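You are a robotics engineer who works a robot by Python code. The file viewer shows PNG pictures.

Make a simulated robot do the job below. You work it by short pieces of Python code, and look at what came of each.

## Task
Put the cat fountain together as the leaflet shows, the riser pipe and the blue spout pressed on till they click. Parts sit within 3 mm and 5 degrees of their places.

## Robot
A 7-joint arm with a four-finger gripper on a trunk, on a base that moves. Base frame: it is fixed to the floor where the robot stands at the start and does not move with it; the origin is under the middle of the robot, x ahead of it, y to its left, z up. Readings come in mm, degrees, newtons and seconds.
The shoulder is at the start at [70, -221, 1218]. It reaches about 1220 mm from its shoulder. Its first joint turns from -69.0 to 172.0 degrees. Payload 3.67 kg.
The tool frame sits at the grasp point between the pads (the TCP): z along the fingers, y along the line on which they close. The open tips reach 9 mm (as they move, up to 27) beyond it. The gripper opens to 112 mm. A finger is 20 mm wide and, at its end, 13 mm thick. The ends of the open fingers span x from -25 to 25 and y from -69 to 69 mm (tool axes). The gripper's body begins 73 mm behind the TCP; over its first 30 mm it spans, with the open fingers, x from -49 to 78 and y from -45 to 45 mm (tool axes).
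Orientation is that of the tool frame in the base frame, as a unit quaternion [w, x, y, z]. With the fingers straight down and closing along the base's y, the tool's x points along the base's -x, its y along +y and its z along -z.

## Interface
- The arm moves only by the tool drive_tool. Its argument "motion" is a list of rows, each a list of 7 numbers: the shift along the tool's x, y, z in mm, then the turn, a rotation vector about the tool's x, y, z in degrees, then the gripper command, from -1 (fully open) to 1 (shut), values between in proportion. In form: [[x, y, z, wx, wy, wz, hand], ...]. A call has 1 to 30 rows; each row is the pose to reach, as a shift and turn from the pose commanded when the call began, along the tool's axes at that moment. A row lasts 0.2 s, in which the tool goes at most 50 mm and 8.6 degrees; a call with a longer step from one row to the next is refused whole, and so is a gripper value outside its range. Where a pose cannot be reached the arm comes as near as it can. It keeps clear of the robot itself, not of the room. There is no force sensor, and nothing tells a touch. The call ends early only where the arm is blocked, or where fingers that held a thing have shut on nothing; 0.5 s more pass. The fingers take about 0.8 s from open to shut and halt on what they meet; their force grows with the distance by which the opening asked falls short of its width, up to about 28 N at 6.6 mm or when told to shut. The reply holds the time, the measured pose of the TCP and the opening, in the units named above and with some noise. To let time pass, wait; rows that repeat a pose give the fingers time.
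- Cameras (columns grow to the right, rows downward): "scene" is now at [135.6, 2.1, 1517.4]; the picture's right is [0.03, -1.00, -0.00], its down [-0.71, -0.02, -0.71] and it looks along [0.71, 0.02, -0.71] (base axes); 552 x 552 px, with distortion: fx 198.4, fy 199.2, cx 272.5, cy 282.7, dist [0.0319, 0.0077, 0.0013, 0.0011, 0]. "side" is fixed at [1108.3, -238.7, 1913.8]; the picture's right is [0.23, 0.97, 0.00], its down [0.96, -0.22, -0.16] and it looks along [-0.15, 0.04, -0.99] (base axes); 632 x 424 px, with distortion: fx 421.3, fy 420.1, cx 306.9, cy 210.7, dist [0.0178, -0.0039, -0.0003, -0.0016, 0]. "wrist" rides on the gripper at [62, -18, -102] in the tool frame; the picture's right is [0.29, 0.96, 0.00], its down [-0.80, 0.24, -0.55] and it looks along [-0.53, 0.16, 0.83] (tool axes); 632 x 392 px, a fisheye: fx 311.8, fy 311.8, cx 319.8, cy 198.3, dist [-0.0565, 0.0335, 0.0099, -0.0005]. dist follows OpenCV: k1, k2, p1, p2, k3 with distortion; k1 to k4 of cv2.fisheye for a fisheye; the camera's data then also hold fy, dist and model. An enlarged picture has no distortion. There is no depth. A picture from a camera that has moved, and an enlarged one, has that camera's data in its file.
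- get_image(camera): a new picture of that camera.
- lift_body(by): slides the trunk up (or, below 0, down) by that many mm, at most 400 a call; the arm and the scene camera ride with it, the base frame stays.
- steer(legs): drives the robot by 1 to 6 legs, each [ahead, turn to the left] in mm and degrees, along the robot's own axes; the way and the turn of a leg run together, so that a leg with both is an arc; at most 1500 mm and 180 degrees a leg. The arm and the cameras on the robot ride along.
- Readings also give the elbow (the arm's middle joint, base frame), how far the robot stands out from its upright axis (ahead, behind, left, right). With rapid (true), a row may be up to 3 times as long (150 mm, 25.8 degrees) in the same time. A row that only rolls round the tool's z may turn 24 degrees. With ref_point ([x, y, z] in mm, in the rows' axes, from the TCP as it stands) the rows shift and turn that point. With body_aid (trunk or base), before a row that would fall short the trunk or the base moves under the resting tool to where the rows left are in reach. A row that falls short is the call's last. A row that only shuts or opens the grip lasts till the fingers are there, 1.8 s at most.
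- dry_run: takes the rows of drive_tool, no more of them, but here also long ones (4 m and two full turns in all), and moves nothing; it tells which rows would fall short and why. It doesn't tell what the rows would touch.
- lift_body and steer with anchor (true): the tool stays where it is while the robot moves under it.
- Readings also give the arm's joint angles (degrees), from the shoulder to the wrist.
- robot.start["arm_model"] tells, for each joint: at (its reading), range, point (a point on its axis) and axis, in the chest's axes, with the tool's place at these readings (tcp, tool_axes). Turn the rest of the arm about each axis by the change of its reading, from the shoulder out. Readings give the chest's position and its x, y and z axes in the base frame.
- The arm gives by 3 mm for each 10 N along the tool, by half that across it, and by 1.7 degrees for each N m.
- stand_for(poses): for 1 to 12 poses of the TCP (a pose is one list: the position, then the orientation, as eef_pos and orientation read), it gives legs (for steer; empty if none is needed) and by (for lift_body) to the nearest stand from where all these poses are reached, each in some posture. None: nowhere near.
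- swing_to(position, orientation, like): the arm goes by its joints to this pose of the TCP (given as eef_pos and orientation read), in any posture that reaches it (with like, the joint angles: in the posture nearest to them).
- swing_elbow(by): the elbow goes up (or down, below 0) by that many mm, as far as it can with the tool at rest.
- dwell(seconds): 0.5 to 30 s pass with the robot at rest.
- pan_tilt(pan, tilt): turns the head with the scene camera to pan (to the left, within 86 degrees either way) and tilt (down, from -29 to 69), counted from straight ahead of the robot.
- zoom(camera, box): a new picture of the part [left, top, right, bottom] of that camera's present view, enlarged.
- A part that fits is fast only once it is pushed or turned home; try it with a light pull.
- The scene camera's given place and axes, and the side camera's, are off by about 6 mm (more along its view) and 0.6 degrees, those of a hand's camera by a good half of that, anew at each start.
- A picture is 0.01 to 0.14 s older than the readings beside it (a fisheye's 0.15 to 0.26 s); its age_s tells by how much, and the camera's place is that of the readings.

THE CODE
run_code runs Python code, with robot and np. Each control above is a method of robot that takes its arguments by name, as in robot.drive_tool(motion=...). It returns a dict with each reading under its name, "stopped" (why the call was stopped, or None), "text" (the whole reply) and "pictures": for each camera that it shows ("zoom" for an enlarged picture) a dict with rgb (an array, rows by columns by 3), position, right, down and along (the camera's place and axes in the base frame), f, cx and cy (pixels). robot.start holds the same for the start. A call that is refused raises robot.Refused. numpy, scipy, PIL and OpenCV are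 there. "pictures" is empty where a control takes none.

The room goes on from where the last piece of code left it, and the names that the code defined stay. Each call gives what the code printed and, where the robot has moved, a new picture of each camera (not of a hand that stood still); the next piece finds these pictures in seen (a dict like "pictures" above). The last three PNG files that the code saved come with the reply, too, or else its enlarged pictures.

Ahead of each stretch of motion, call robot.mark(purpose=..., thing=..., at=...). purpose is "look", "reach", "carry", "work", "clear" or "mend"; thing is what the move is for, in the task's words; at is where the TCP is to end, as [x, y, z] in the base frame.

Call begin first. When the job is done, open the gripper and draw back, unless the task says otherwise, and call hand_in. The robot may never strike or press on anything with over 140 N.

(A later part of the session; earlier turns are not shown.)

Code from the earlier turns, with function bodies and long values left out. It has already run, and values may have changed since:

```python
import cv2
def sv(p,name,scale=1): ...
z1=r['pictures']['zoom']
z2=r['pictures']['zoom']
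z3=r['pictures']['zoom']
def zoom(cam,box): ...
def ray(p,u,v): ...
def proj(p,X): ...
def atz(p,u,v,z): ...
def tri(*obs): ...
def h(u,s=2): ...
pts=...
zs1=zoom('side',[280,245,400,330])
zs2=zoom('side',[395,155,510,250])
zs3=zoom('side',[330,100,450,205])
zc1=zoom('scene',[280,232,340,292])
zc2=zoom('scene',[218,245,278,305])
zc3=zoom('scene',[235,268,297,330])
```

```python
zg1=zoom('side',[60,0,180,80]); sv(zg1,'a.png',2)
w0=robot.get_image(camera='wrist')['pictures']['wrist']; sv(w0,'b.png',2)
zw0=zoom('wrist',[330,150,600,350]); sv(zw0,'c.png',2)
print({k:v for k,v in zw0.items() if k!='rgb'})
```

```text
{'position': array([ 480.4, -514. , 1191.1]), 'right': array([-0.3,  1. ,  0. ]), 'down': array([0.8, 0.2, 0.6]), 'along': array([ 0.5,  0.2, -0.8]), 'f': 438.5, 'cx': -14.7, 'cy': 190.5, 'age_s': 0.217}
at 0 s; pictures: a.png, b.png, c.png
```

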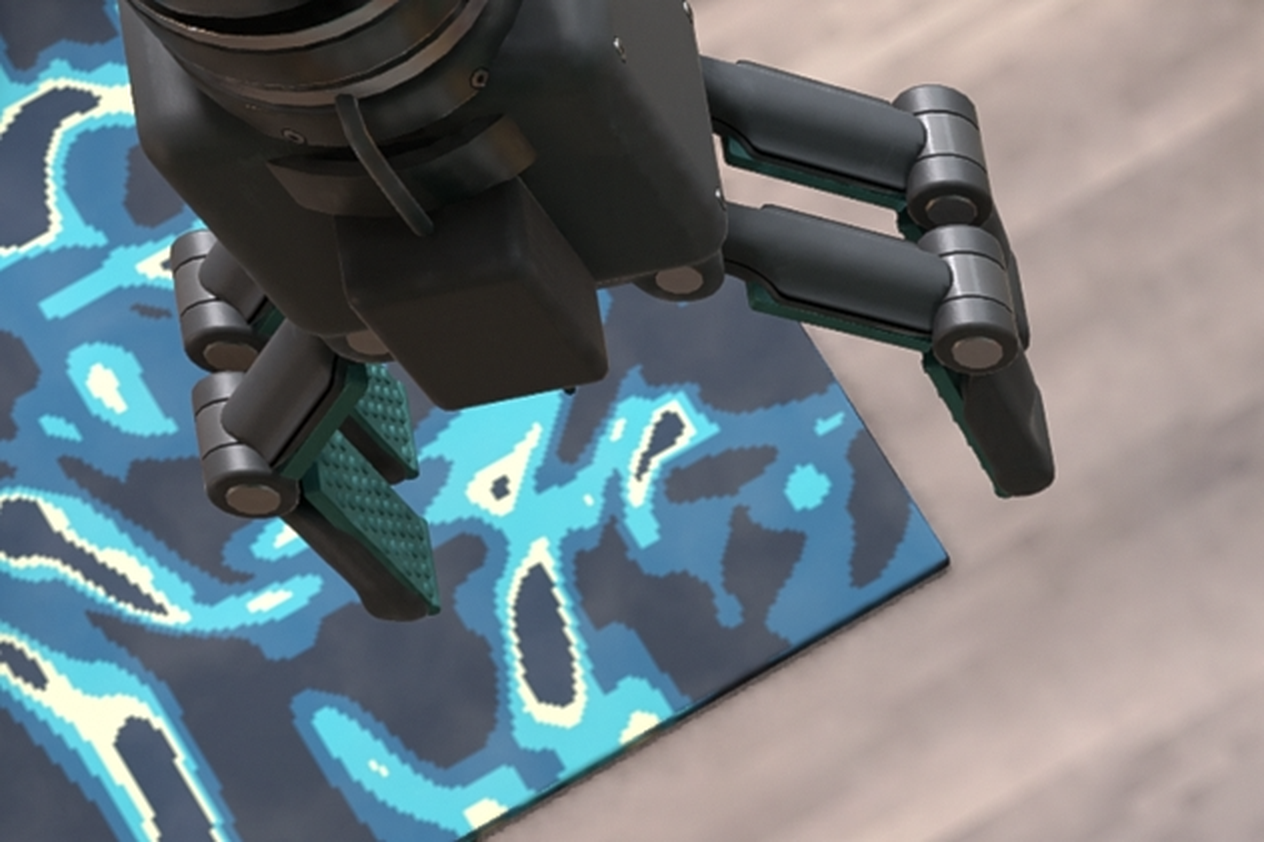

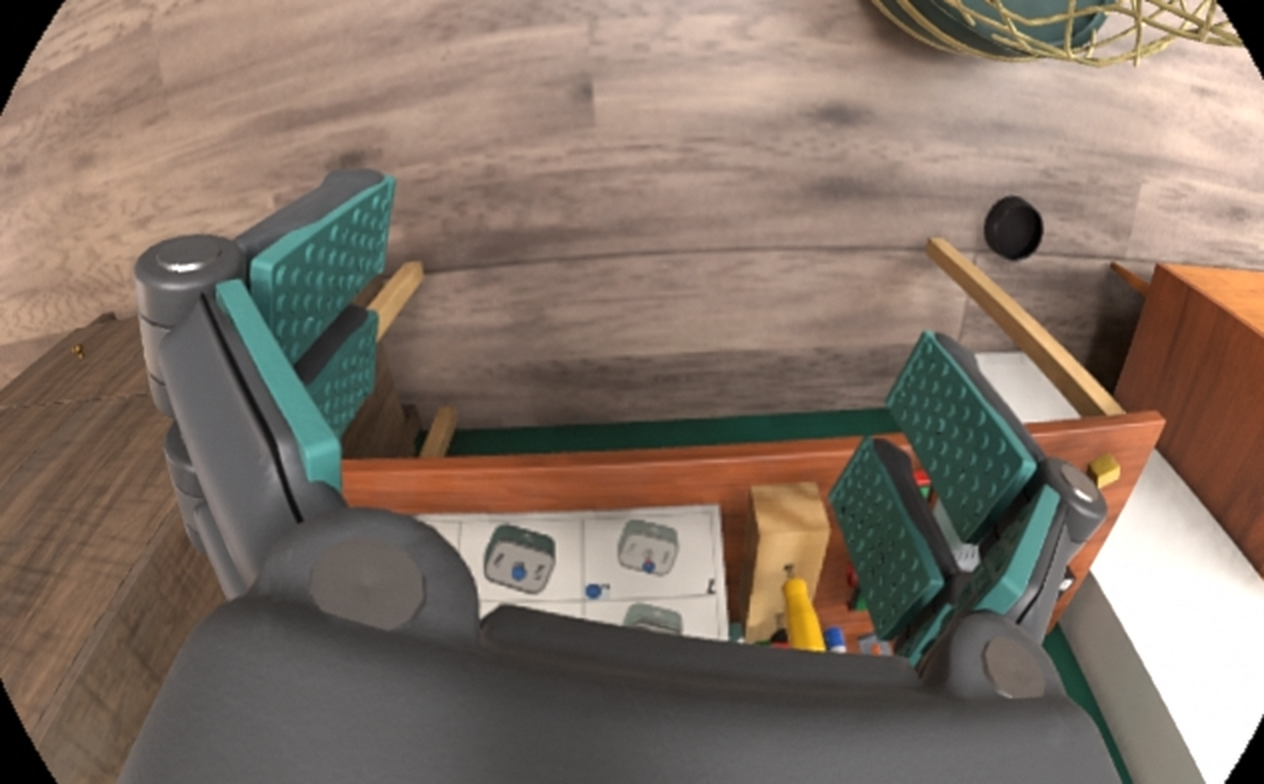

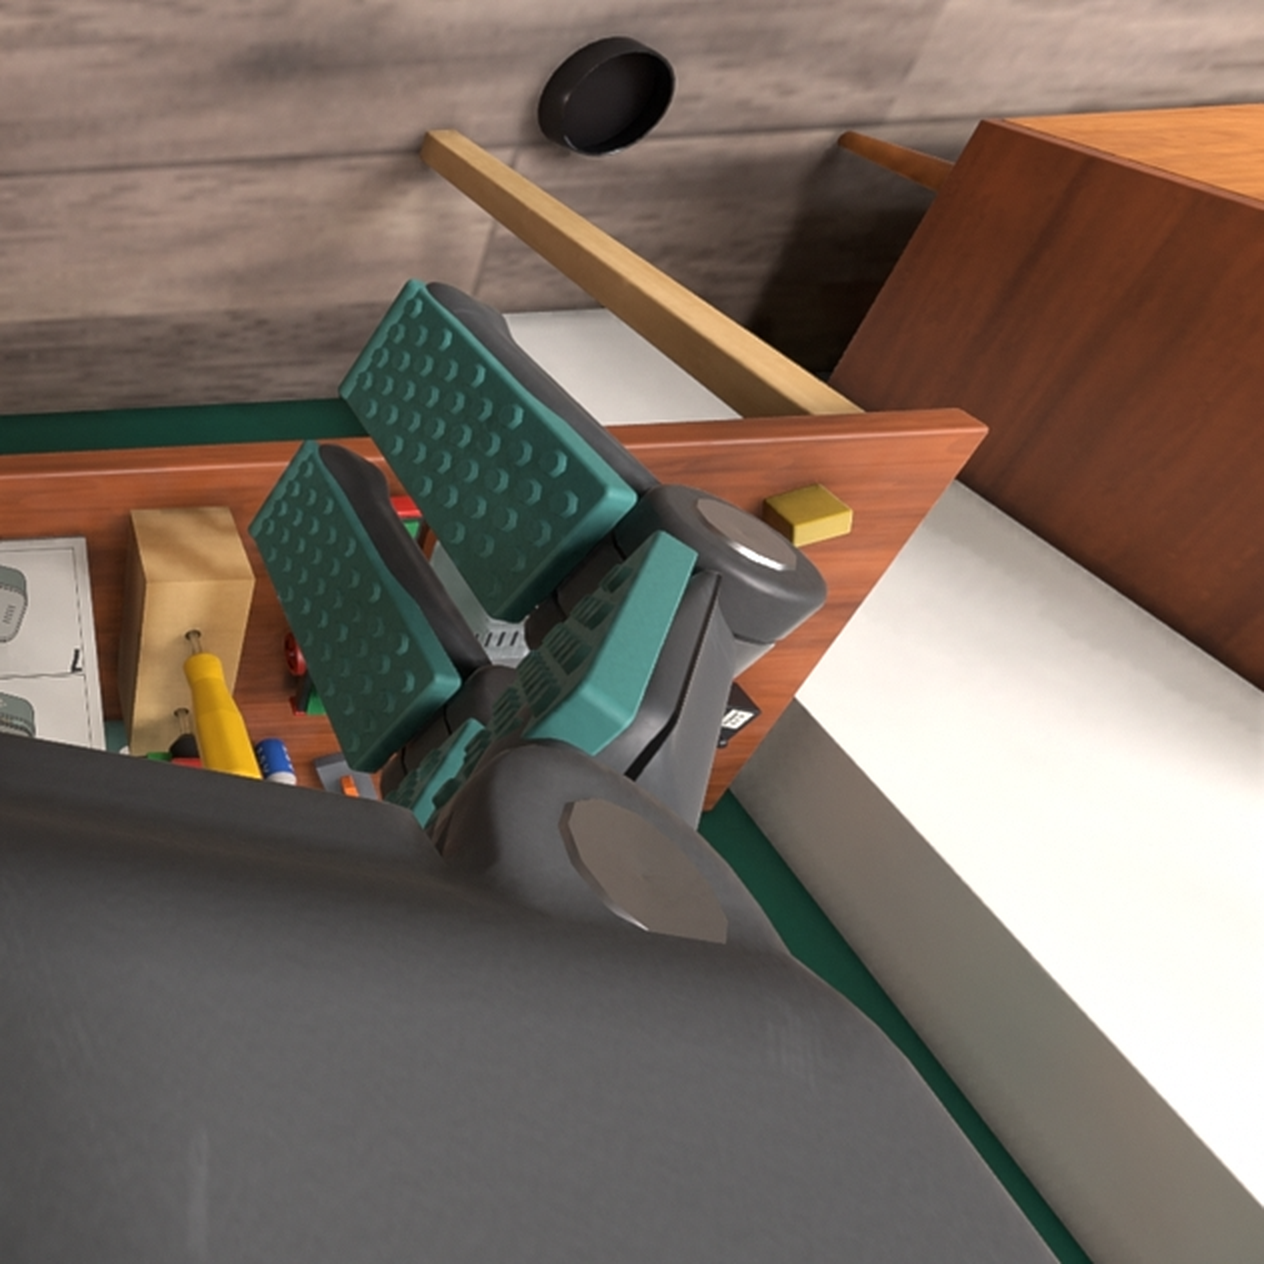

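```python
np.set_printoptions(precision=4)
for i in range(3):
    r=robot.get_image(camera='wrist'); print({k:v for k,v in r.items() if k!='pictures'}); print({k:v for k,v in r['pictures']['wrist'].items() if k!='rgb'})
print(robot.start['orientation'],robot.start['eef_pos'])
np.set_printoptions(precision=1)
za=zoom('side',[440,60,632,260]); sv(za,'a.png',2)
zb=zoom('scene',[130,200,350,420]); sv(zb,'b.png',2)
zl=zoom('side',[100,190,340,380]); sv(zl,'c.png',2)
```

```text
{'stopped': None, 'text': 'taken', 'taken': ''}
{'position': array([ 480.4, -514. , 1191.1]), 'right': array([-0.288 ,  0.9576,  0.0007]), 'down': array([0.7974, 0.2394, 0.554 ]), 'along': array([ 0.5303,  0.1601, -0.8325]), 'f': 311.8, 'cx': 319.8, 'cy': 198.3, 'fy': 311.8, 'dist': array([-0.0565,  0.0335,  0.0099, -0.0005]), 'model': 'fisheye', 'age_s': 0.217}
{'stopped': None, 'text': 'taken', 'taken': ''}
{'position': array([ 480.4, -514. , 1191.1]), 'right': array([-0.288 ,  0.9576,  0.0007]), 'down': array([0.7974, 0.2394, 0.554 ]), 'along': array([ 0.5303,  0.1601, -0.8325]), 'f': 311.8, 'cx': 319.8, 'cy': 198.3, 'fy': 311.8, 'dist': array([-0.0565,  0.0335,  0.0099, -0.0005]), 'model': 'fisheye', 'age_s': 0.217}
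{'stopped': None, 'text': 'taken', 'taken': ''}
{'position': array([ 480.4, -514. , 1191.1]), 'right': array([-0.288 ,  0.9576,  0.0007]), 'down': array([0.7974, 0.2394, 0.554 ]), 'along': array([ 0.5303,  0.1601, -0.8325]), 'f': 311.8, 'cx': 319.8, 'cy': 198.3, 'fy': 311.8, 'dist': array([-0.0565,  0.0335,  0.0099, -0.0005]), 'model': 'fisheye', 'age_s': 0.217}
[0.0, 0.0, 1.0, 0.0] [541.0, -495.2, 1089.3]
at 0 s; pictures: a.png, b.png, c.png
```

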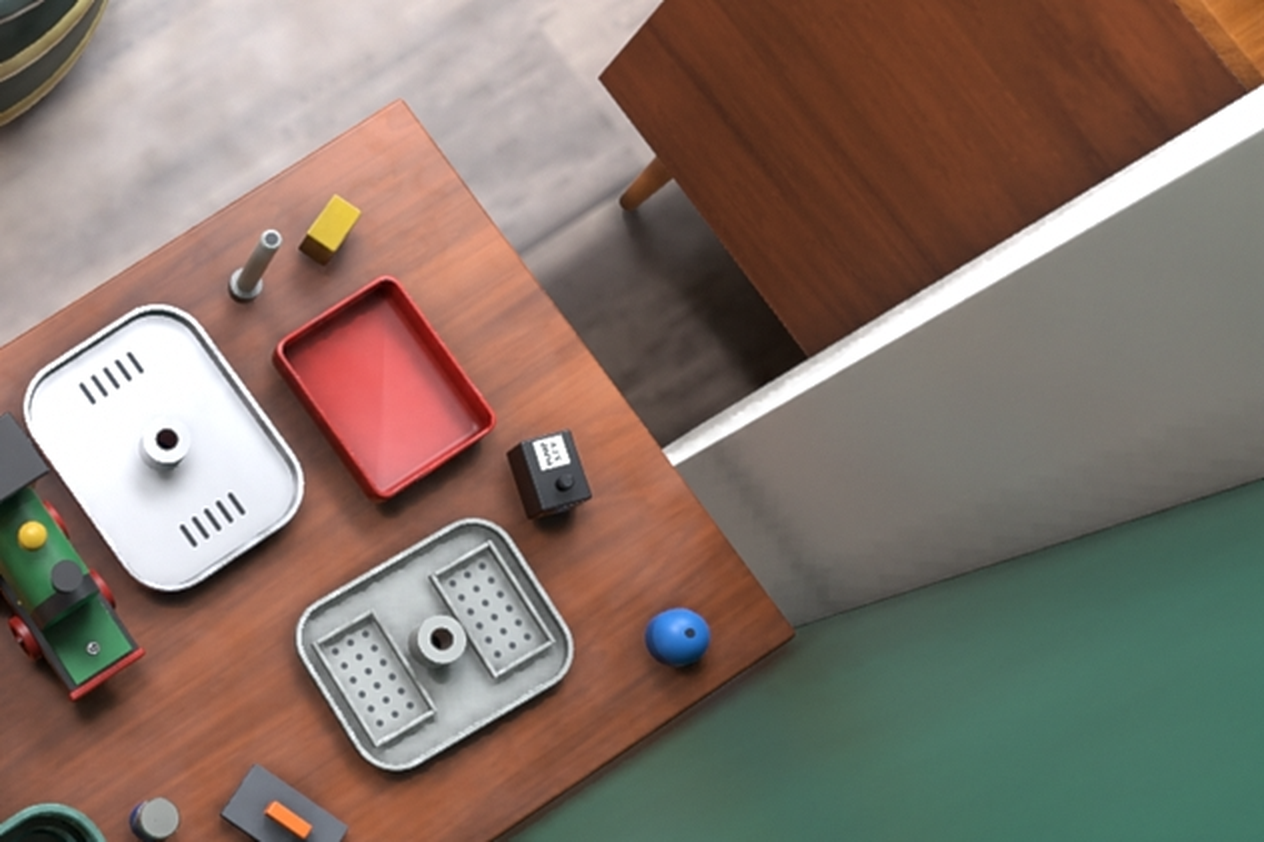

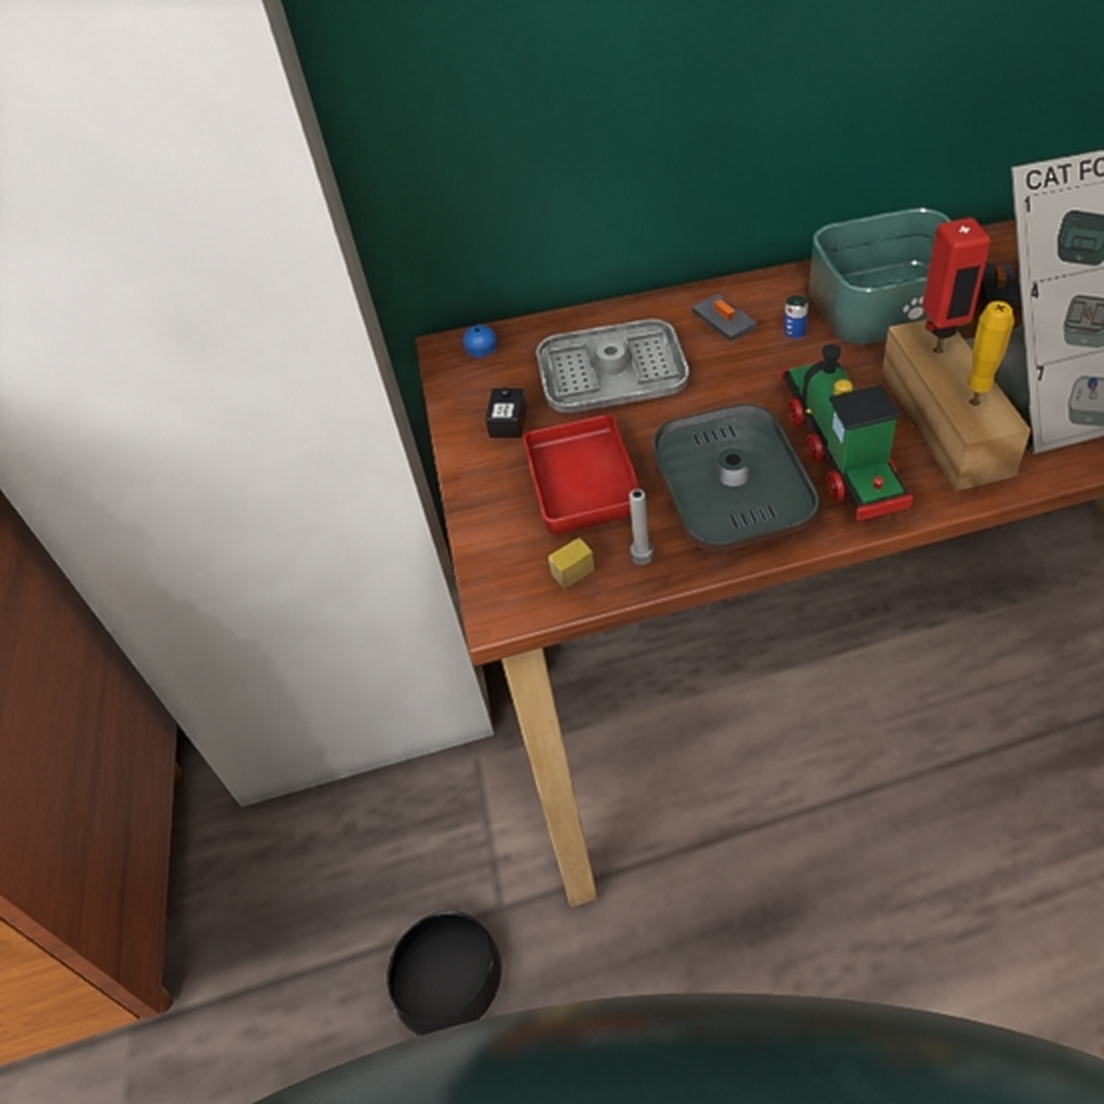

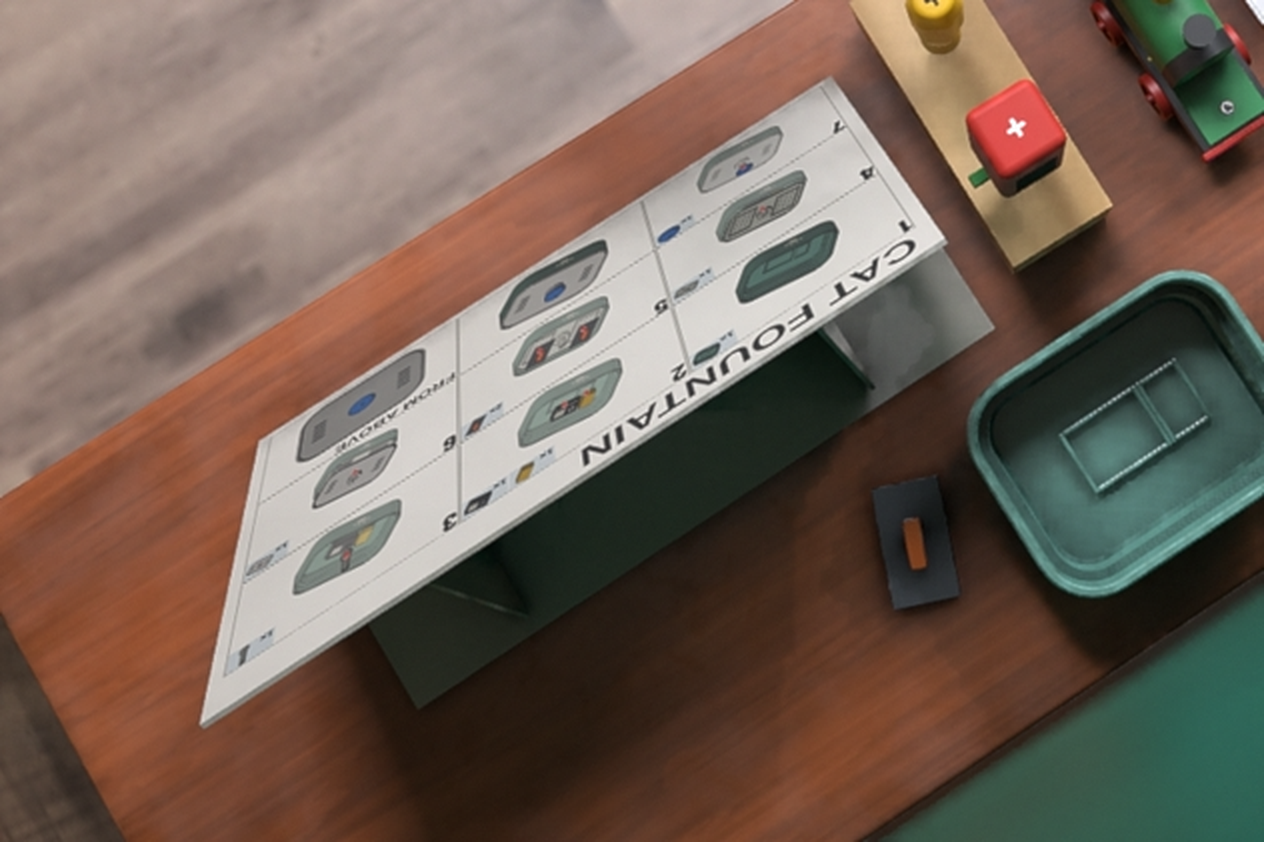

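```python
def H(p,uv,s=2): return (p,h(uv[0],s),h(uv[1],s))
def plane(p,a,b):
    o,d1=ray(*H(p,a));o,d2=ray(*H(p,b));n=np.cross(d1,d2);n/=np.linalg.norm(n);return n,n@o
def line_at(P1,P2,z):
    return np.linalg.solve(np.array([P1[0],P2[0],[0,0,1]]),[P1[1],P2[1],z])
TA=np.radians(19.5); N=np.array([np.cos(TA),np.sin(TA),0]);T=np.array([-np.sin(TA),np.cos(TA),0])
def nt(X): return np.array([X@N,X@T,X[2]])
for z in (720,1000,1200):
    a=line_at(plane(za,(672,463),(1264,113)),plane(zb,(260,0),(493,735)),z)
    b=line_at(plane(za,(797,628),(1264,480)),plane(zb,(281,0),(445,515)),z)
    print(a,nt(a),b,nt(b))
for k,uv in {'pillar foot':(493,735),'pillar foot2':(243,805),'dish':(445,975),'leg':(582,905)}.items():
    X=atz(*H(zb,uv),0);print(k,X,nt(X))
for k,(a,b) in {'leaf TL':((943,240),(97,268)),'leaf TR':((201,724),(987,102)),'leaf BL':((829,78),(154,1003))}.items():
    X,e=tri(H(zl,a),H(z1,b));print(k,X,nt(X),e)
for k,(a,b) in pts.items(): print(k,nt(tri(H(z2,a),H(z3,b))[0]))
for k,uv,z in [('tank',(580,423),805),('f2',(82,668),745),('pk',(404,425),728),('pk',(661,256),728),('pk',(746,387),728),('pk',(489,558),728),('pk',(576,312),728),('pk',(660,445),728)]:
    X=atz(*H(zs1,uv),z);print(k,X,nt(X))
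print(tri(H(zs1,(489,556)),H(zc1,(580,421))))
r=robot.dry_run(motion=[[-170,650,200,0,0,0,0],[-170,650,330,0,0,40,0],[-600,300,200,0,0,0,0]]);print(r)
```

```text
[919.8 383.7 720. ] [995.1  54.6 720. ] [1056.5  423.6  720. ] [1137.3   46.6  720. ]
[ 919.2  383.  1000. ] [ 994.4   54.2 1000. ] [1056.9  427.9 1000. ] [1139.1   50.6 1000. ]
[ 918.9  382.5 1200. ] [ 993.9   53.9 1200. ] [1057.1  431.  1200. ] [1140.3   53.4 1200. ]
pillar foot [916.1 382.9   0. ] [991.4  55.1   0. ]
pillar foot2 [789.3 746.    0. ] [993.  439.7   0. ]
dish [561.6 383.5  -0. ] [657.4 174.   -0. ]
leg [658.5 206.8   0. ] [689.8 -24.8   0. ]
leaf TL [1026.3 -261.6  986.7] [ 880.1 -589.2  986.7] [5.4, 5.4]
leaf TR [1170.7 -658.8  984.3] [  883.6 -1011.8   984.3] [5.5, 5.5]
leaf BL [ 885.1 -314.6  726.8] [ 729.3 -592.   726.8] [5.0, 5.0]
pipe top [ 728.7 -156.6  815.2]
lid hub [ 793.3 -272.   755.9]
tray hub [1005.  -193.5  749. ]
spout top [1091.3  -52.7  748.6]
pump nip [963.6 -66.2 759.6]
batt [1000.6 -421.5  769.6]
red+ [ 847.1 -525.6  948. ]
yel+ [ 759.6 -523.1  919. ]
table FL [672.8  20.2 721.1]
table BL [1134.    19.9  721.3]
chimney [ 843.6 -394.5  829. ]
f1 handle [1048.  -345.5  745.5]
sponge top [728.9 -88.6 753.6]
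tank [1148.5 -174.1  805. ] [1024.5 -547.5  805. ]
f2 [1183.7 -318.8  745. ] [1009.4 -695.7  745. ]
pk [1140.6 -217.7  728. ] [1002.5 -586.   728. ]
pk [1111.5 -136.5  728. ] [1002.2 -499.7  728. ]
pk [1152.2 -122.   728. ] [1045.4 -499.6  728. ]
pk [1181.4 -203.1  728. ] [1045.9 -585.8  728. ]
pk [1121.2 -163.5  728. ] [1002.3 -528.3  728. ]
pk [1162.2 -149.3  728. ] [1045.7 -528.7  728. ]
(array([1178.7, -210.5,  734.1]), [7.5, 7.5])
{'stopped': None, 'text': "would fall short: row 1, 2, 3 (row 1: the arm would meet the robot's body; short by 285.0 mm and 0.0 degrees; no clear posture reaches the last pose from here; it does with the base 200.0 mm ahead and 0.0 to the left; with body_aid the robot looks for a place from which the rows are in reach)", 'would fall short': "row 1, 2, 3 (row 1: the arm would meet the robot's body; short by 285.0 mm and 0.0 degrees; no clear posture reaches the last pose from here; it does with the base 200.0 mm ahead and 0.0 to the left; with body_aid the robot looks for a place from which the rows are in reach)", 'pictures': {}}
at 0 s; pictures: scene, wrist, side
```

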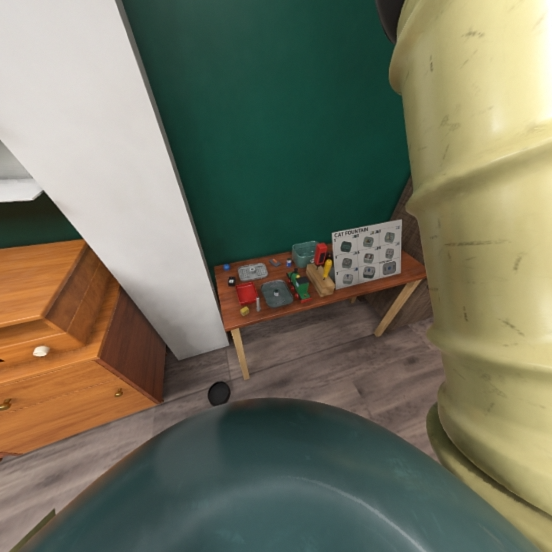

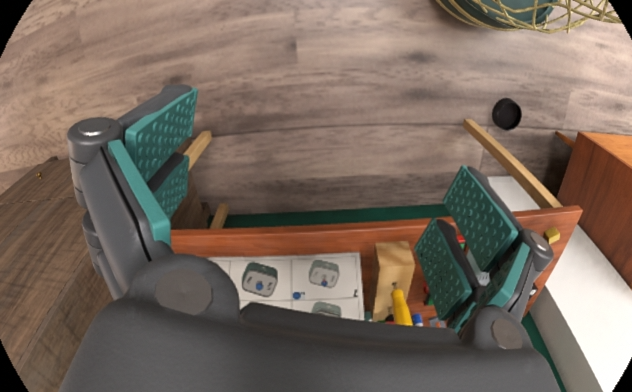

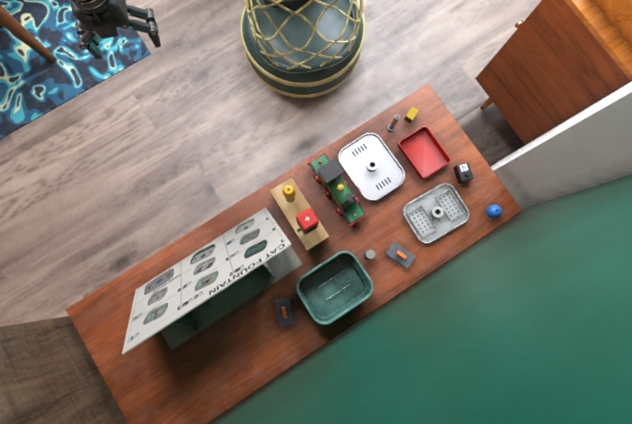

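```python
from scipy.spatial.transform import Rotation as Rot, Slerp
R0=np.diag([-1.,1,-1])
def Rz(a): return Rot.from_euler('z',a,degrees=True).as_matrix()
def Rdown(psi): return Rz(psi)@R0
def q2R(q): return Rot.from_quat([q[1],q[2],q[3],q[0]]).as_matrix()
def R2q(R): q=Rot.from_matrix(R).as_quat(); return [q[3],q[0],q[1],q[2]]
def W(n,t,z): return n*N+t*T+np.array([0,0,z])
def g_of(w): return float(np.clip(1-2*w/112.,-1,1))
def rows_of(poses,p0,Rc):
    return [[*map(float,Rc.T@(np.array(p)-p0)),*map(float,Rot.from_matrix(Rc.T@R).as_rotvec(degrees=True)),g_of(w)] for p,R,w in poses]
P0=np.array(robot.start['eef_pos'])
def test(L,hd,seq):
    a=np.radians(hd); b=np.array([L/a*np.sin(a),L/a*(1-np.cos(a)),0]); Ri=Rz(-hd)
    ps=[(Ri@(W(*x)-b),Ri@(Rdown(psi) if np.isscalar(psi) else psi),50) for x,psi in seq]
    return robot.dry_run(motion=rows_of(ps,P0,R0))['text']
seqA=[((729,-89,900),-48),((729,-89,755),-48),((729,-89,900),-48),((1020,-400,900),20),((1020,-520,900),20),((1020,-520,760),20),((1020,-520,880),20),((955,-66,880),10),((955,-66,755),10),((955,-66,880),10),((1020,-562,880),110),((1020,-562,760),110)]
seqB=[((729,-89,900),132),((729,-89,755),132),((729,-89,900),132),((1020,-400,900),20),((1020,-520,900),20)]
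seqC=[((1020,-552,900),20),((1005,-700,900),-5),((1005,-700,755),-5),((1005,-700,900),-5),((1020,-552,900),20),((793,-272,900),-70),((793,-272,760),-70),((793,-272,900),-70),((1091,-53,850),-70),((1091,-53,750),-70)]
for L,hd in [(280,40),(230,40),(230,30),(200,35),(250,50)]:
    print(L,hd)
    for s in (seqA,seqB,seqC): print('   ',test(L,hd,s)[:260])
```

```text
280 40
    would fall short: row 1, 2, 3, 4 (row 1: joint 4 at its end (1 is at the shoulder); short by 99.0 mm and 25.0 degrees; another posture of the arm reaches the last pose; with body_aid the robot looks for a place from which the rows are in reach)
    would fall short: row 1, 2, 3, 4 (row 1: joint 4 at its end (1 is at the shoulder); short by 99.0 mm and 26.0 degrees; another posture of the arm reaches the last pose; with body_aid the robot looks for a place from which the rows are in reach)
    every row is in reach
230 40
    every row is in reach
    every row is in reach
    would fall short: row 6, 7, 8 (row 6: joint 7 at its end (1 is at the shoulder); short by 28.0 mm and 7.0 degrees; another posture of the arm reaches the last pose; with body_aid the robot looks for a place from which the rows are in reach)
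230 30
    would fall short: row 1, 2 (row 1: the arm would meet the robot's body; short by 110.0 mm and 23.0 degrees; another posture of the arm reaches the last pose; with body_aid the robot looks for a place from which the rows are in reach)
    every row is in reach
    would fall short: row 6, 7, 8, 9, 10 (row 6: the arm would meet the robot's body; short by 69.0 mm and 17.0 degrees; another posture of the arm reaches the last pose; with body_aid the robot looks for a place from which the rows are in reach)
200 35
    would fall short: row 1 (row 1: the arm would meet the robot's body; short by 77.0 mm and 19.0 degrees; another posture of the arm reaches the last pose; with body_aid the robot looks for a place from which the rows are in reach)
    every row is in reach
    would fall short: row 6, 7, 8, 9, 10 (row 6: joint 7 at its end (1 is at the shoulder); short by 62.0 mm and 16.0 degrees; another posture of the arm reaches the last pose; with body_aid the robot looks for a place from which the rows are in reach)
250 50
    would fall short: row 1, 2, 3, 4 (row 1: joint 4 at its end (1 is at the shoulder); short by 80.0 mm and 25.0 degrees; another posture of the arm reaches the last pose; with body_aid the robot looks for a place from which the rows are in reach)
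    would fall short: row 1, 2, 3, 4 (row 1: joint 4 at its end (1 is at the shoulder); short by 80.0 mm and 21.0 degrees; another posture of the arm reaches the last pose; with body_aid the robot looks for a place from which the rows are in reach)
    every row is in reach
at 0 s; pictures: scene, wrist, side
```

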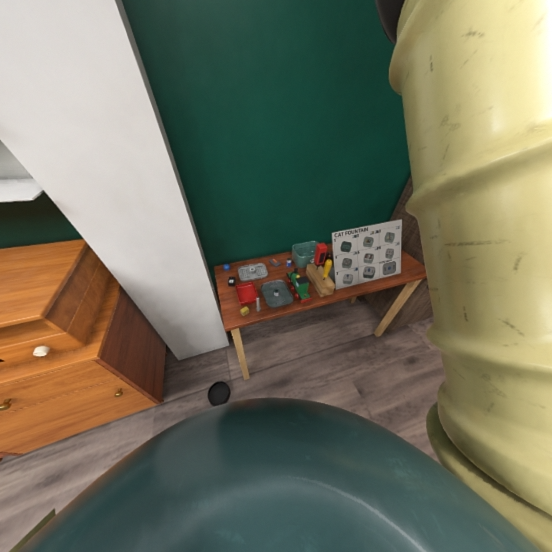

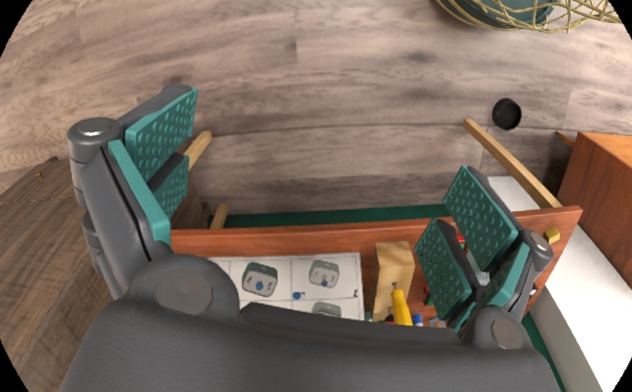

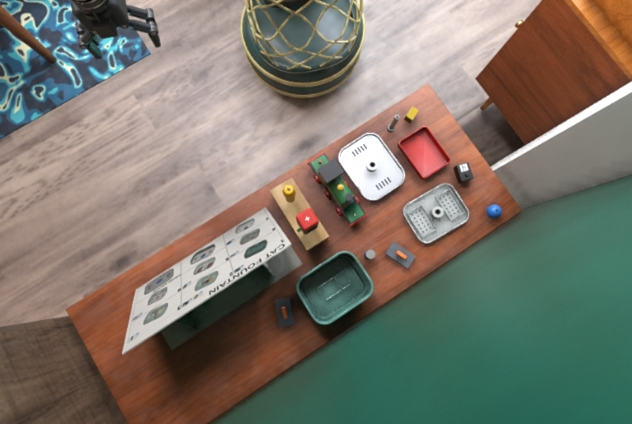

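```python
from scipy.optimize import least_squares
AM=robot.start['arm_model']
def fk(q):
    R=np.eye(3);t=np.zeros(3);P=[]
    for i in range(7):
        p=np.array(AM['point'][i]);a=np.array(AM['axis'][i]);a=a/np.linalg.norm(a)
        P.append(R@p+t)
        Ri=Rot.from_rotvec(a*np.radians(q[i]-AM['at'][i])).as_matrix()
        t=R@(p-Ri@p)+t;R=R@Ri
    return R@np.array(AM['tcp'])+t,R@np.array(AM['tool_axes']).T,np.array(P)
def ik(p,R,q0):
    q=np.array(q0,float)
    lo,hi=np.array(AM['range']).T
    def f(x):
        a,b,P=fk(x);return np.r_[a-p,5*Rot.from_matrix(b@R.T).as_rotvec(degrees=True),0.02*(x-q0)]
    s=least_squares(f,q,bounds=(lo,hi));return s.x
def test(L,hd,up,seq,show=False):
    a=np.radians(hd); b=np.array([L/a*np.sin(a),L/a*(1-np.cos(a)),up]); Ri=Rz(-hd)
    ps=[(Ri@(W(*x)-b),Ri@(Rdown(psi) if np.isscalar(psi) else psi),50) for x,psi in seq]
    if show:
        q=np.array(AM['at'])
        for (p,R,w),s in zip(ps,seq):
            q=ik(p-[0,0,1218],R,q);P=fk(q)[2];print(s,q,nt(Ri.T@(P[3]+[0,0,1218])+b))
    return robot.dry_run(motion=rows_of(ps,P0,R0))['text']
seqA=[((729,-89,900),132),((729,-89,755),132),((729,-89,900),132),((1020,-400,900),20),((1020,-520,900),20),((1020,-520,760),20),((1020,-520,880),20),((955,-66,880),10),((955,-66,755),10),((955,-66,880),10),((1020,-562,880),110),((1020,-562,760),110)]
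seqC=[((729,-157,930),110),((729,-157,810),110),((1020,-552,900),20),((1005,-700,900),-5),((1005,-700,755),-5),((1005,-700,900),-5),((1020,-552,900),20),((793,-272,900),110),((793,-272,760),110),((793,-272,900),110),((1091,-53,850),20),((1091,-53,750),20)]
for L,hd,up in [(230,40,0),(230,40,120),(250,40,150),(230,35,150),(200,40,100)]:
    print(L,hd,up)
    for s in (seqA,seqC): print('   ',test(L,hd,up,s,show=(up==120))[:260])
```

```text
230 40 0
    every row is in reach
    would fall short: row 1, 2 (row 1: joint 4 at its end (1 is at the shoulder); short by 24.0 mm and 6.0 degrees; another posture of the arm reaches the last pose; with body_aid the robot looks for a place from which the rows are in reach)
230 40 120
((729, -89, 900), 132) [118.3 -23.  -18.7 137.7 -58.7  32.4 -26.5] [ 714.7  154.4 1536.7]
((729, -89, 755), 132) [ 99.4 -23.  -20.6 126.2 -44.7  35.3 -33.7] [ 753.4  167.7 1383.1]
((729, -89, 900), 132) [118.9 -21.2 -17.5 137.7 -57.5  30.7 -28.6] [ 722.6  141.4 1544.2]
((1020, -400, 900), 20) [126.8  38.2 -17.6  96.5 -16.6 -22.7  -5.7] [ 804.8 -369.9 1551. ]
((1020, -520, 900), 20) [129.5  47.7 -21.4  88.8 -19.2 -28.2 -13.6] [ 772.2 -449.8 1528.1]
((1020, -520, 760), 20) [108.8  51.1  -8.   79.3 -17.1 -23.4 -15.5] [ 807.8 -452.  1408.1]
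((1020, -520, 880), 20) [126.5  47.8 -20.2  87.7 -17.4 -27.1 -15. ] [ 781.  -446.9 1512.8]
((955, -66, 880), 10) [120.1   7.3  -5.4 108.7   5.6 -11.2  15.5] [ 827.1  -82.9 1565.2]
((955, -66, 755), 10) [106.5   8.5  -3.2 100.1   5.7  -6.3  15.2] [ 867.1  -78.4 1449.6]
((955, -66, 880), 10) [120.1   7.3  -5.4 108.7   5.6 -11.2  15.5] [ 827.1  -83.  1565.2]
((1020, -562, 880), 110) [131.2  58.3 -15.2  84.2 -38.4 -33.5 -93.9] [ 733.3 -522.  1486.1]
((1020, -562, 760), 110) [108.9  59.8  -0.6  75.6 -34.5 -28.6 -97.3] [ 768.4 -510.9 1388.6]
    every row is in reach
((729, -157, 930), 110) [115.8 -23.  -30.3 140.7 -64.9  41.6  -6. ] [ 725.7  151.9 1520.8]
((729, -157, 810), 110) [100.2 -22.4 -29.5 132.1 -51.6  43.9 -11.2] [ 759.5  159.4 1393.2]
((1020, -552, 900), 20) [ 90.4  12.1 -64.5  86.2 -92.3  64.6 102.4] [ 887.5 -136.9 1326.2]
((1005, -700, 900), -5) [ 86.6  26.6 -66.6  72.5 -93.8  68.2 126. ] [ 880.2 -269.6 1297.4]
((1005, -700, 755), -5) [ 74.3  29.6 -57.5  61.3 -89.2  62.1 130. ] [ 856.6 -301.  1201.2]
((1005, -700, 900), -5) [ 86.2  26.4 -67.   72.5 -93.3  68.6 126. ] [ 880.2 -268.4 1294.2]
((1020, -552, 900), 20) [ 89.8  11.8 -65.2  86.2 -91.6  65.3 102.4] [ 887.2 -134.7 1321.3]
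((793, -272, 900), 110) [ 92.8 -23.  -56.5 130.6 -69.6  64.2  -1.6] [ 766.7  155.3 1341.8]
((793, -272, 760), 110) [ 81.4 -20.2 -50.6 120.3 -57.9  59.7  -2. ] [ 772.5  133.5 1240.4]
((793, -272, 900), 110) [ 92.8 -23.  -56.5 130.6 -69.6  64.2  -1.6] [ 766.7  155.3 1341.8]
((1091, -53, 850), 20) [ 94.9 -23.  -50.3  86.1 -98.6  52.9 141.4] [ 764.9  157.  1356.7]
((1091, -53, 750), 20) [ 87.  -19.9 -49.   78.6 -96.4  48.3 142.6] [ 780.3  134.5 1287.8]
    every row is in reach
250 40 150
    every row is in reach
    every row is in reach
230 35 150
    every row is in reach
    every row is in reach
200 40 100
    every row is in reach
    every row is in reach
at 0 s; pictures: scene, wrist, side
```

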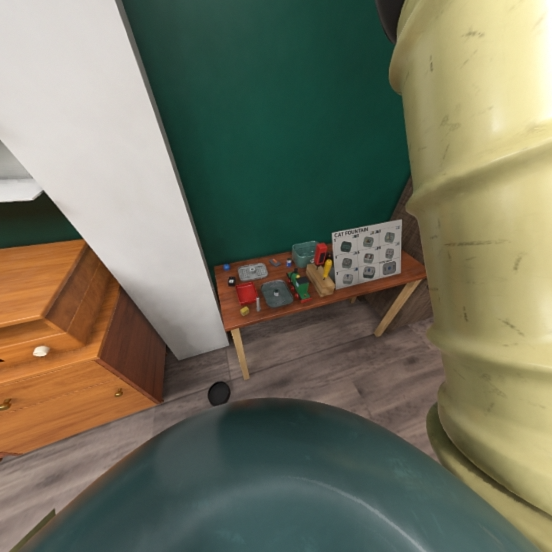

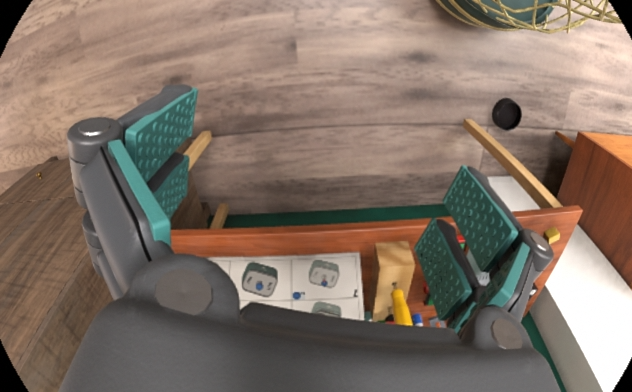

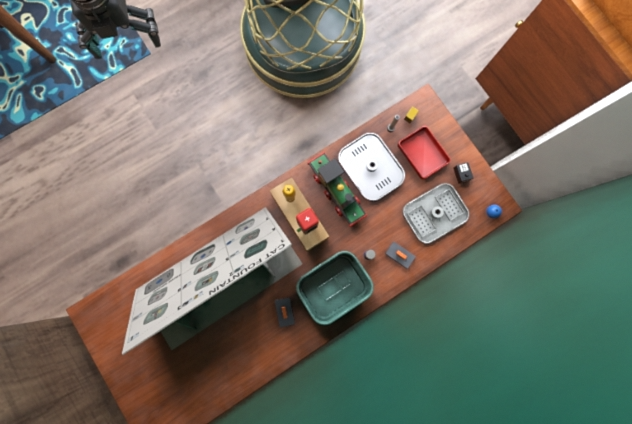

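```python
zwL=zoom('wrist',[100,75,250,235]); sv(zwL,'a.png',2)
zwR=zoom('wrist',[395,158,545,325]); sv(zwR,'b.png',2)
print(zwL['f'],zwR['f'],zwL['rgb'].shape,zwR['rgb'].shape)
for p in (zwL,zwR):
    for y in (-56,56):
        print(y,(proj(p,[P0+R0@np.array([x,y,9]) for x in (25,5,-5,-25)])+.5)*2-.5)
```

```text
885.2 860.4 (632, 632, 3) (632, 632, 3)
-56 [[897.1 265.3]
 [879.9 573.8]
 [872.4 707.8]
 [859.3 943.4]]
56 [[2552.3  753.7]
 [2406.1  982.1]
 [2341.4 1083.2]
 [2225.7 1263.9]]
-56 [[-1179.2  -388.7]
 [-1196.    -88.9]
 [-1203.2    41.4]
 [-1216.    270.4]]
56 [[429.6  86. ]
 [287.5 308. ]
 [224.6 406.3]
 [112.1 581.9]]
at 0 s; pictures: a.png, b.png
```

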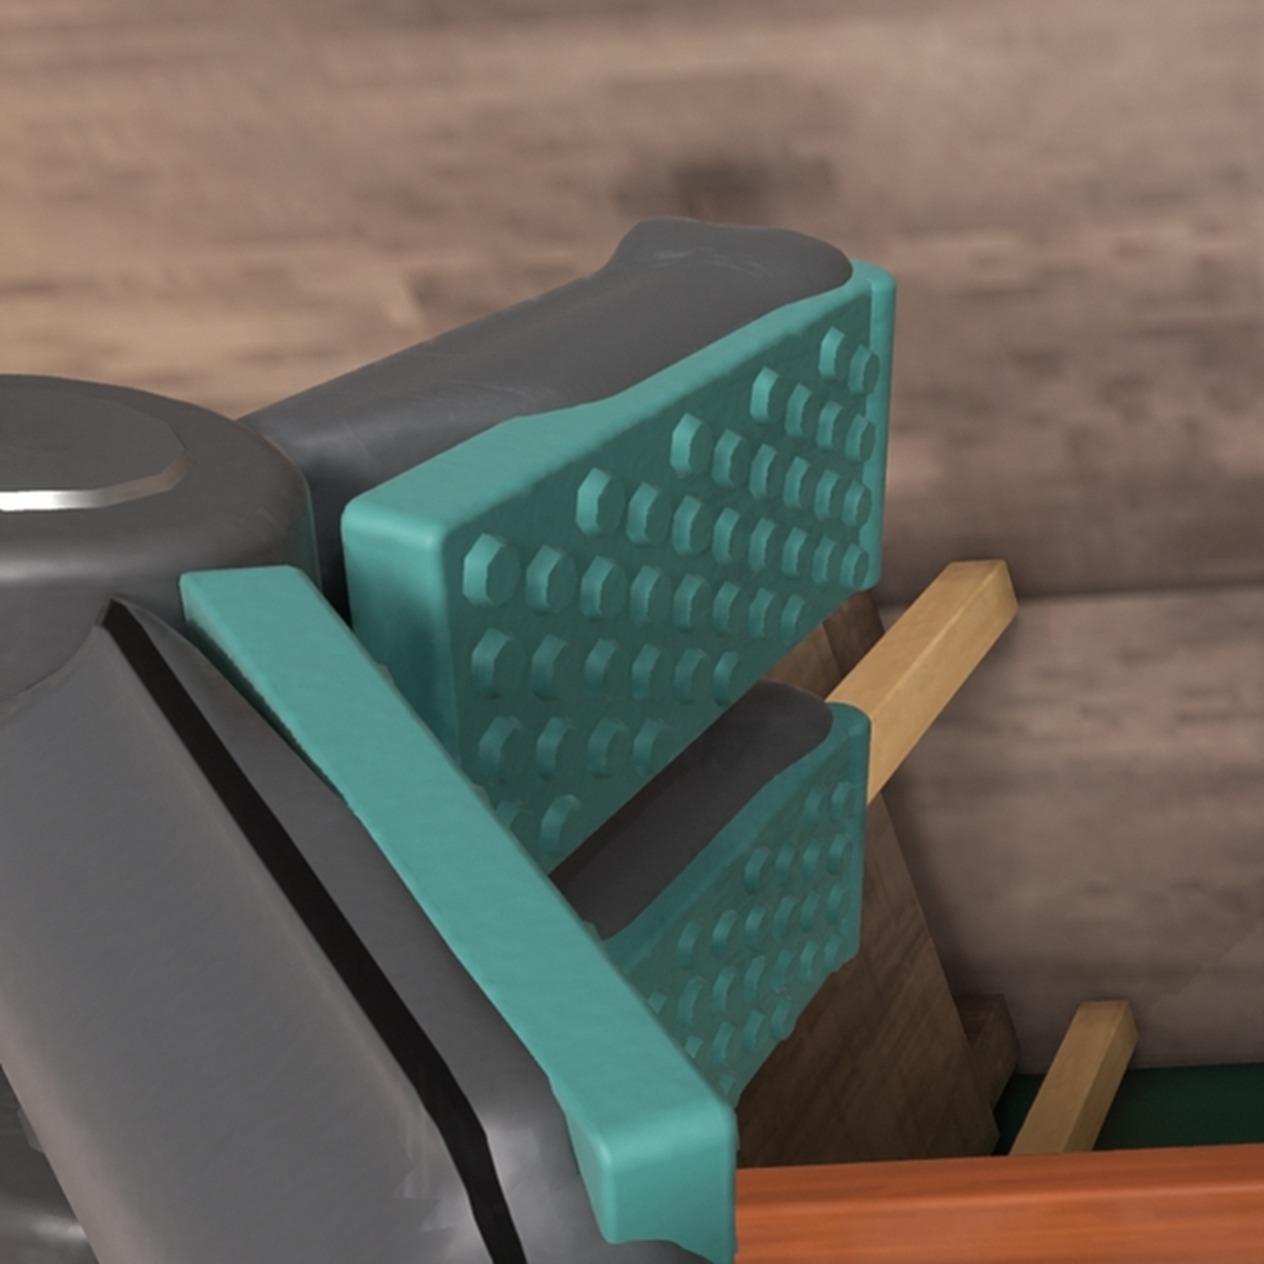

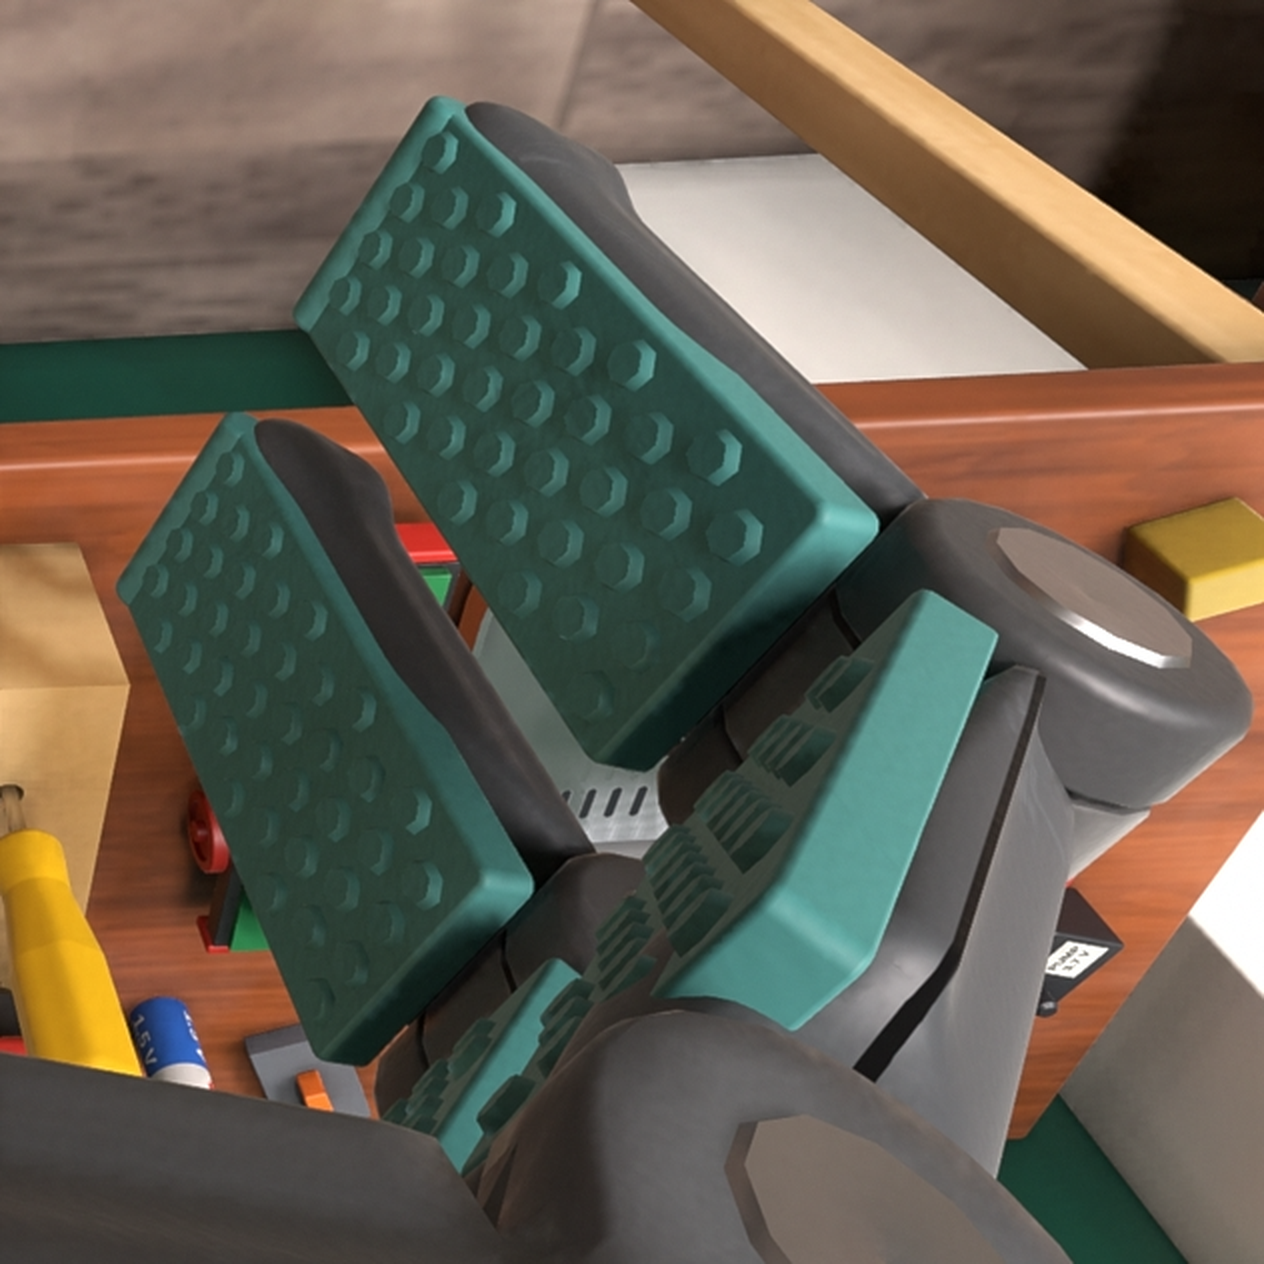

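```python
LOG=[]
def show(r):
    global last
    last=r; LOG.append({k:v for k,v in r.items() if k!='pictures'}); print(r['text'])
    if 'elbow' in r: print('tcp nt',nt(np.array(r['eef_pos'])),'elbow nt',nt(np.array(r['elbow'])))
robot.mark(purpose='reach',thing='yellow sponge (stand at the table)',at=[925,39,1089])
r=robot.steer(legs=[[210,40]]); show(r)
if not r['stopped']:
    r=robot.lift_body(by=100,anchor=True); show(r)
```

```text
clock: 3.5
eef_pos: [926.6, 42.8, 1088.6]
orientation: [-0.001, -0.344, 0.939, -0.001]
gripper_width: 112.1
joint angles: [142.0, -11.6, -47.4, 121.6, -131.8, 48.8, 106.8]
elbow: [594.6, 224.7, 1606.0]
trunk travel left (down, up): [-666.0, 174.0]
robot x, y, heading: [191.8, 69.4, 40.2]
stands out: [600.0, 280.0, 300.0, 575.0]
chest position: [193.2, 70.2, 1216.9]
chest axes: [[0.7621, 0.6475, -0.0008], [-0.6475, 0.7621, 0.0002], [0.0007, 0.0004, 1.0]]
head pan, tilt: [1.7, 45.1]
tcp nt [ 887.7 -269.  1088.6] elbow nt [ 635.5   13.3 1606. ]
clock: 5.7
eef_pos: [923.3, 42.0, 1089.0]
orientation: [0.0, -0.344, 0.939, 0.0]
gripper_width: 112.1
joint angles: [136.4, -5.6, -41.4, 122.7, -124.7, 38.3, 101.5]
elbow: [659.7, 208.4, 1670.6]
trunk travel left (down, up): [-766.0, 74.0]
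robot x, y, heading: [191.5, 69.2, 40.2]
stands out: [595.0, 280.0, 300.0, 574.0]
chest position: [192.5, 69.6, 1316.0]
chest axes: [[0.7621, 0.6475, -0.0001], [-0.6475, 0.7621, 0.0002], [0.0002, -0.0001, 1.0]]
head pan, tilt: [1.7, 45.1]
tcp nt [ 884.4 -268.6 1089. ] elbow nt [ 691.4  -23.8 1670.6]
at 6 s; pictures: scene, wrist, side
```

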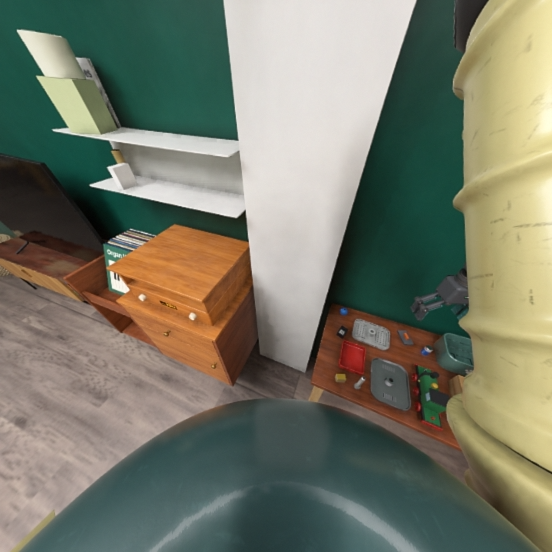

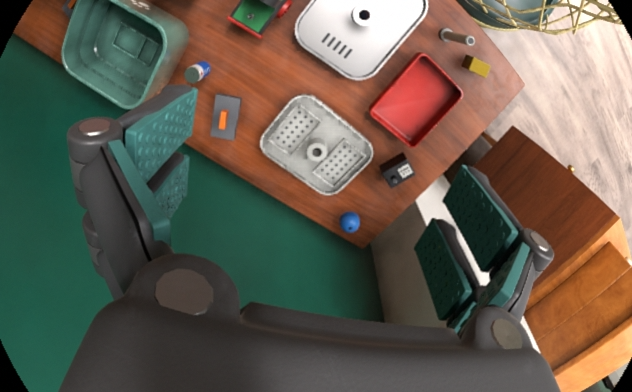

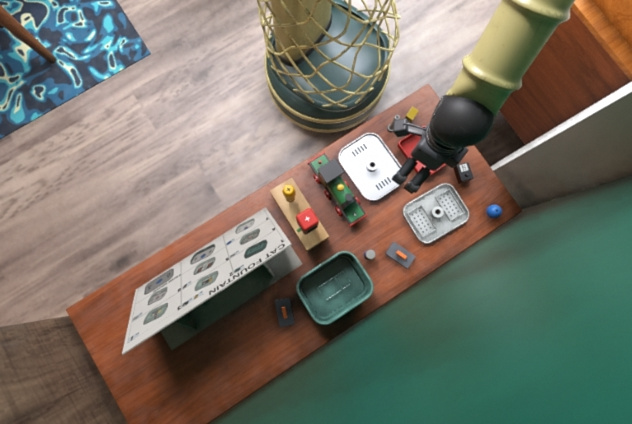

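```python
def Z(cam,box):
    p=zoom(cam,box);p['cam']=cam;p['st']=len(LOG);return p
for p in (z1,z3,zc1,zc2,zc3,zb): p['cam']='scene';p['st']=0
for p in (z2,zs1,zs2,zs3,zg1,za,zl): p['cam']='side';p['st']=0
for p in (zw0,zwL,zwR,w0): p['cam']='wrist';p['st']=0
A_tank=Z('wrist',[55,0,195,112]); A_tray=Z('wrist',[255,90,420,200]); A_lid=Z('wrist',[290,0,435,85]); A_sp=Z('wrist',[430,15,505,85]); A_pump=Z('wrist',[325,145,425,250]); A_f1=Z('wrist',[180,55,260,145])
for p in (A_tank,A_tray,A_lid,A_sp,A_pump,A_f1): print(p['f'],p['rgb'].shape)
sv(A_tank,'a.png',2);sv(A_tray,'b.png',2);sv(A_sp,'c.png',2)
Rm=q2R(last['orientation']); print(Rm.T@(A_tank['position']-last['eef_pos']), R0.T@(w0['position']-P0))
```

```text
622.1 (632, 632, 3)
1100.9 (632, 632, 3)
1085.7 (632, 632, 3)
1504.9 (632, 632, 3)
1772.7 (632, 632, 3)
1698.2 (632, 632, 3)
[  60.8  -19.3 -102.2] [  60.6  -18.8 -101.8]
at 6 s; pictures: a.png, b.png, c.png
```

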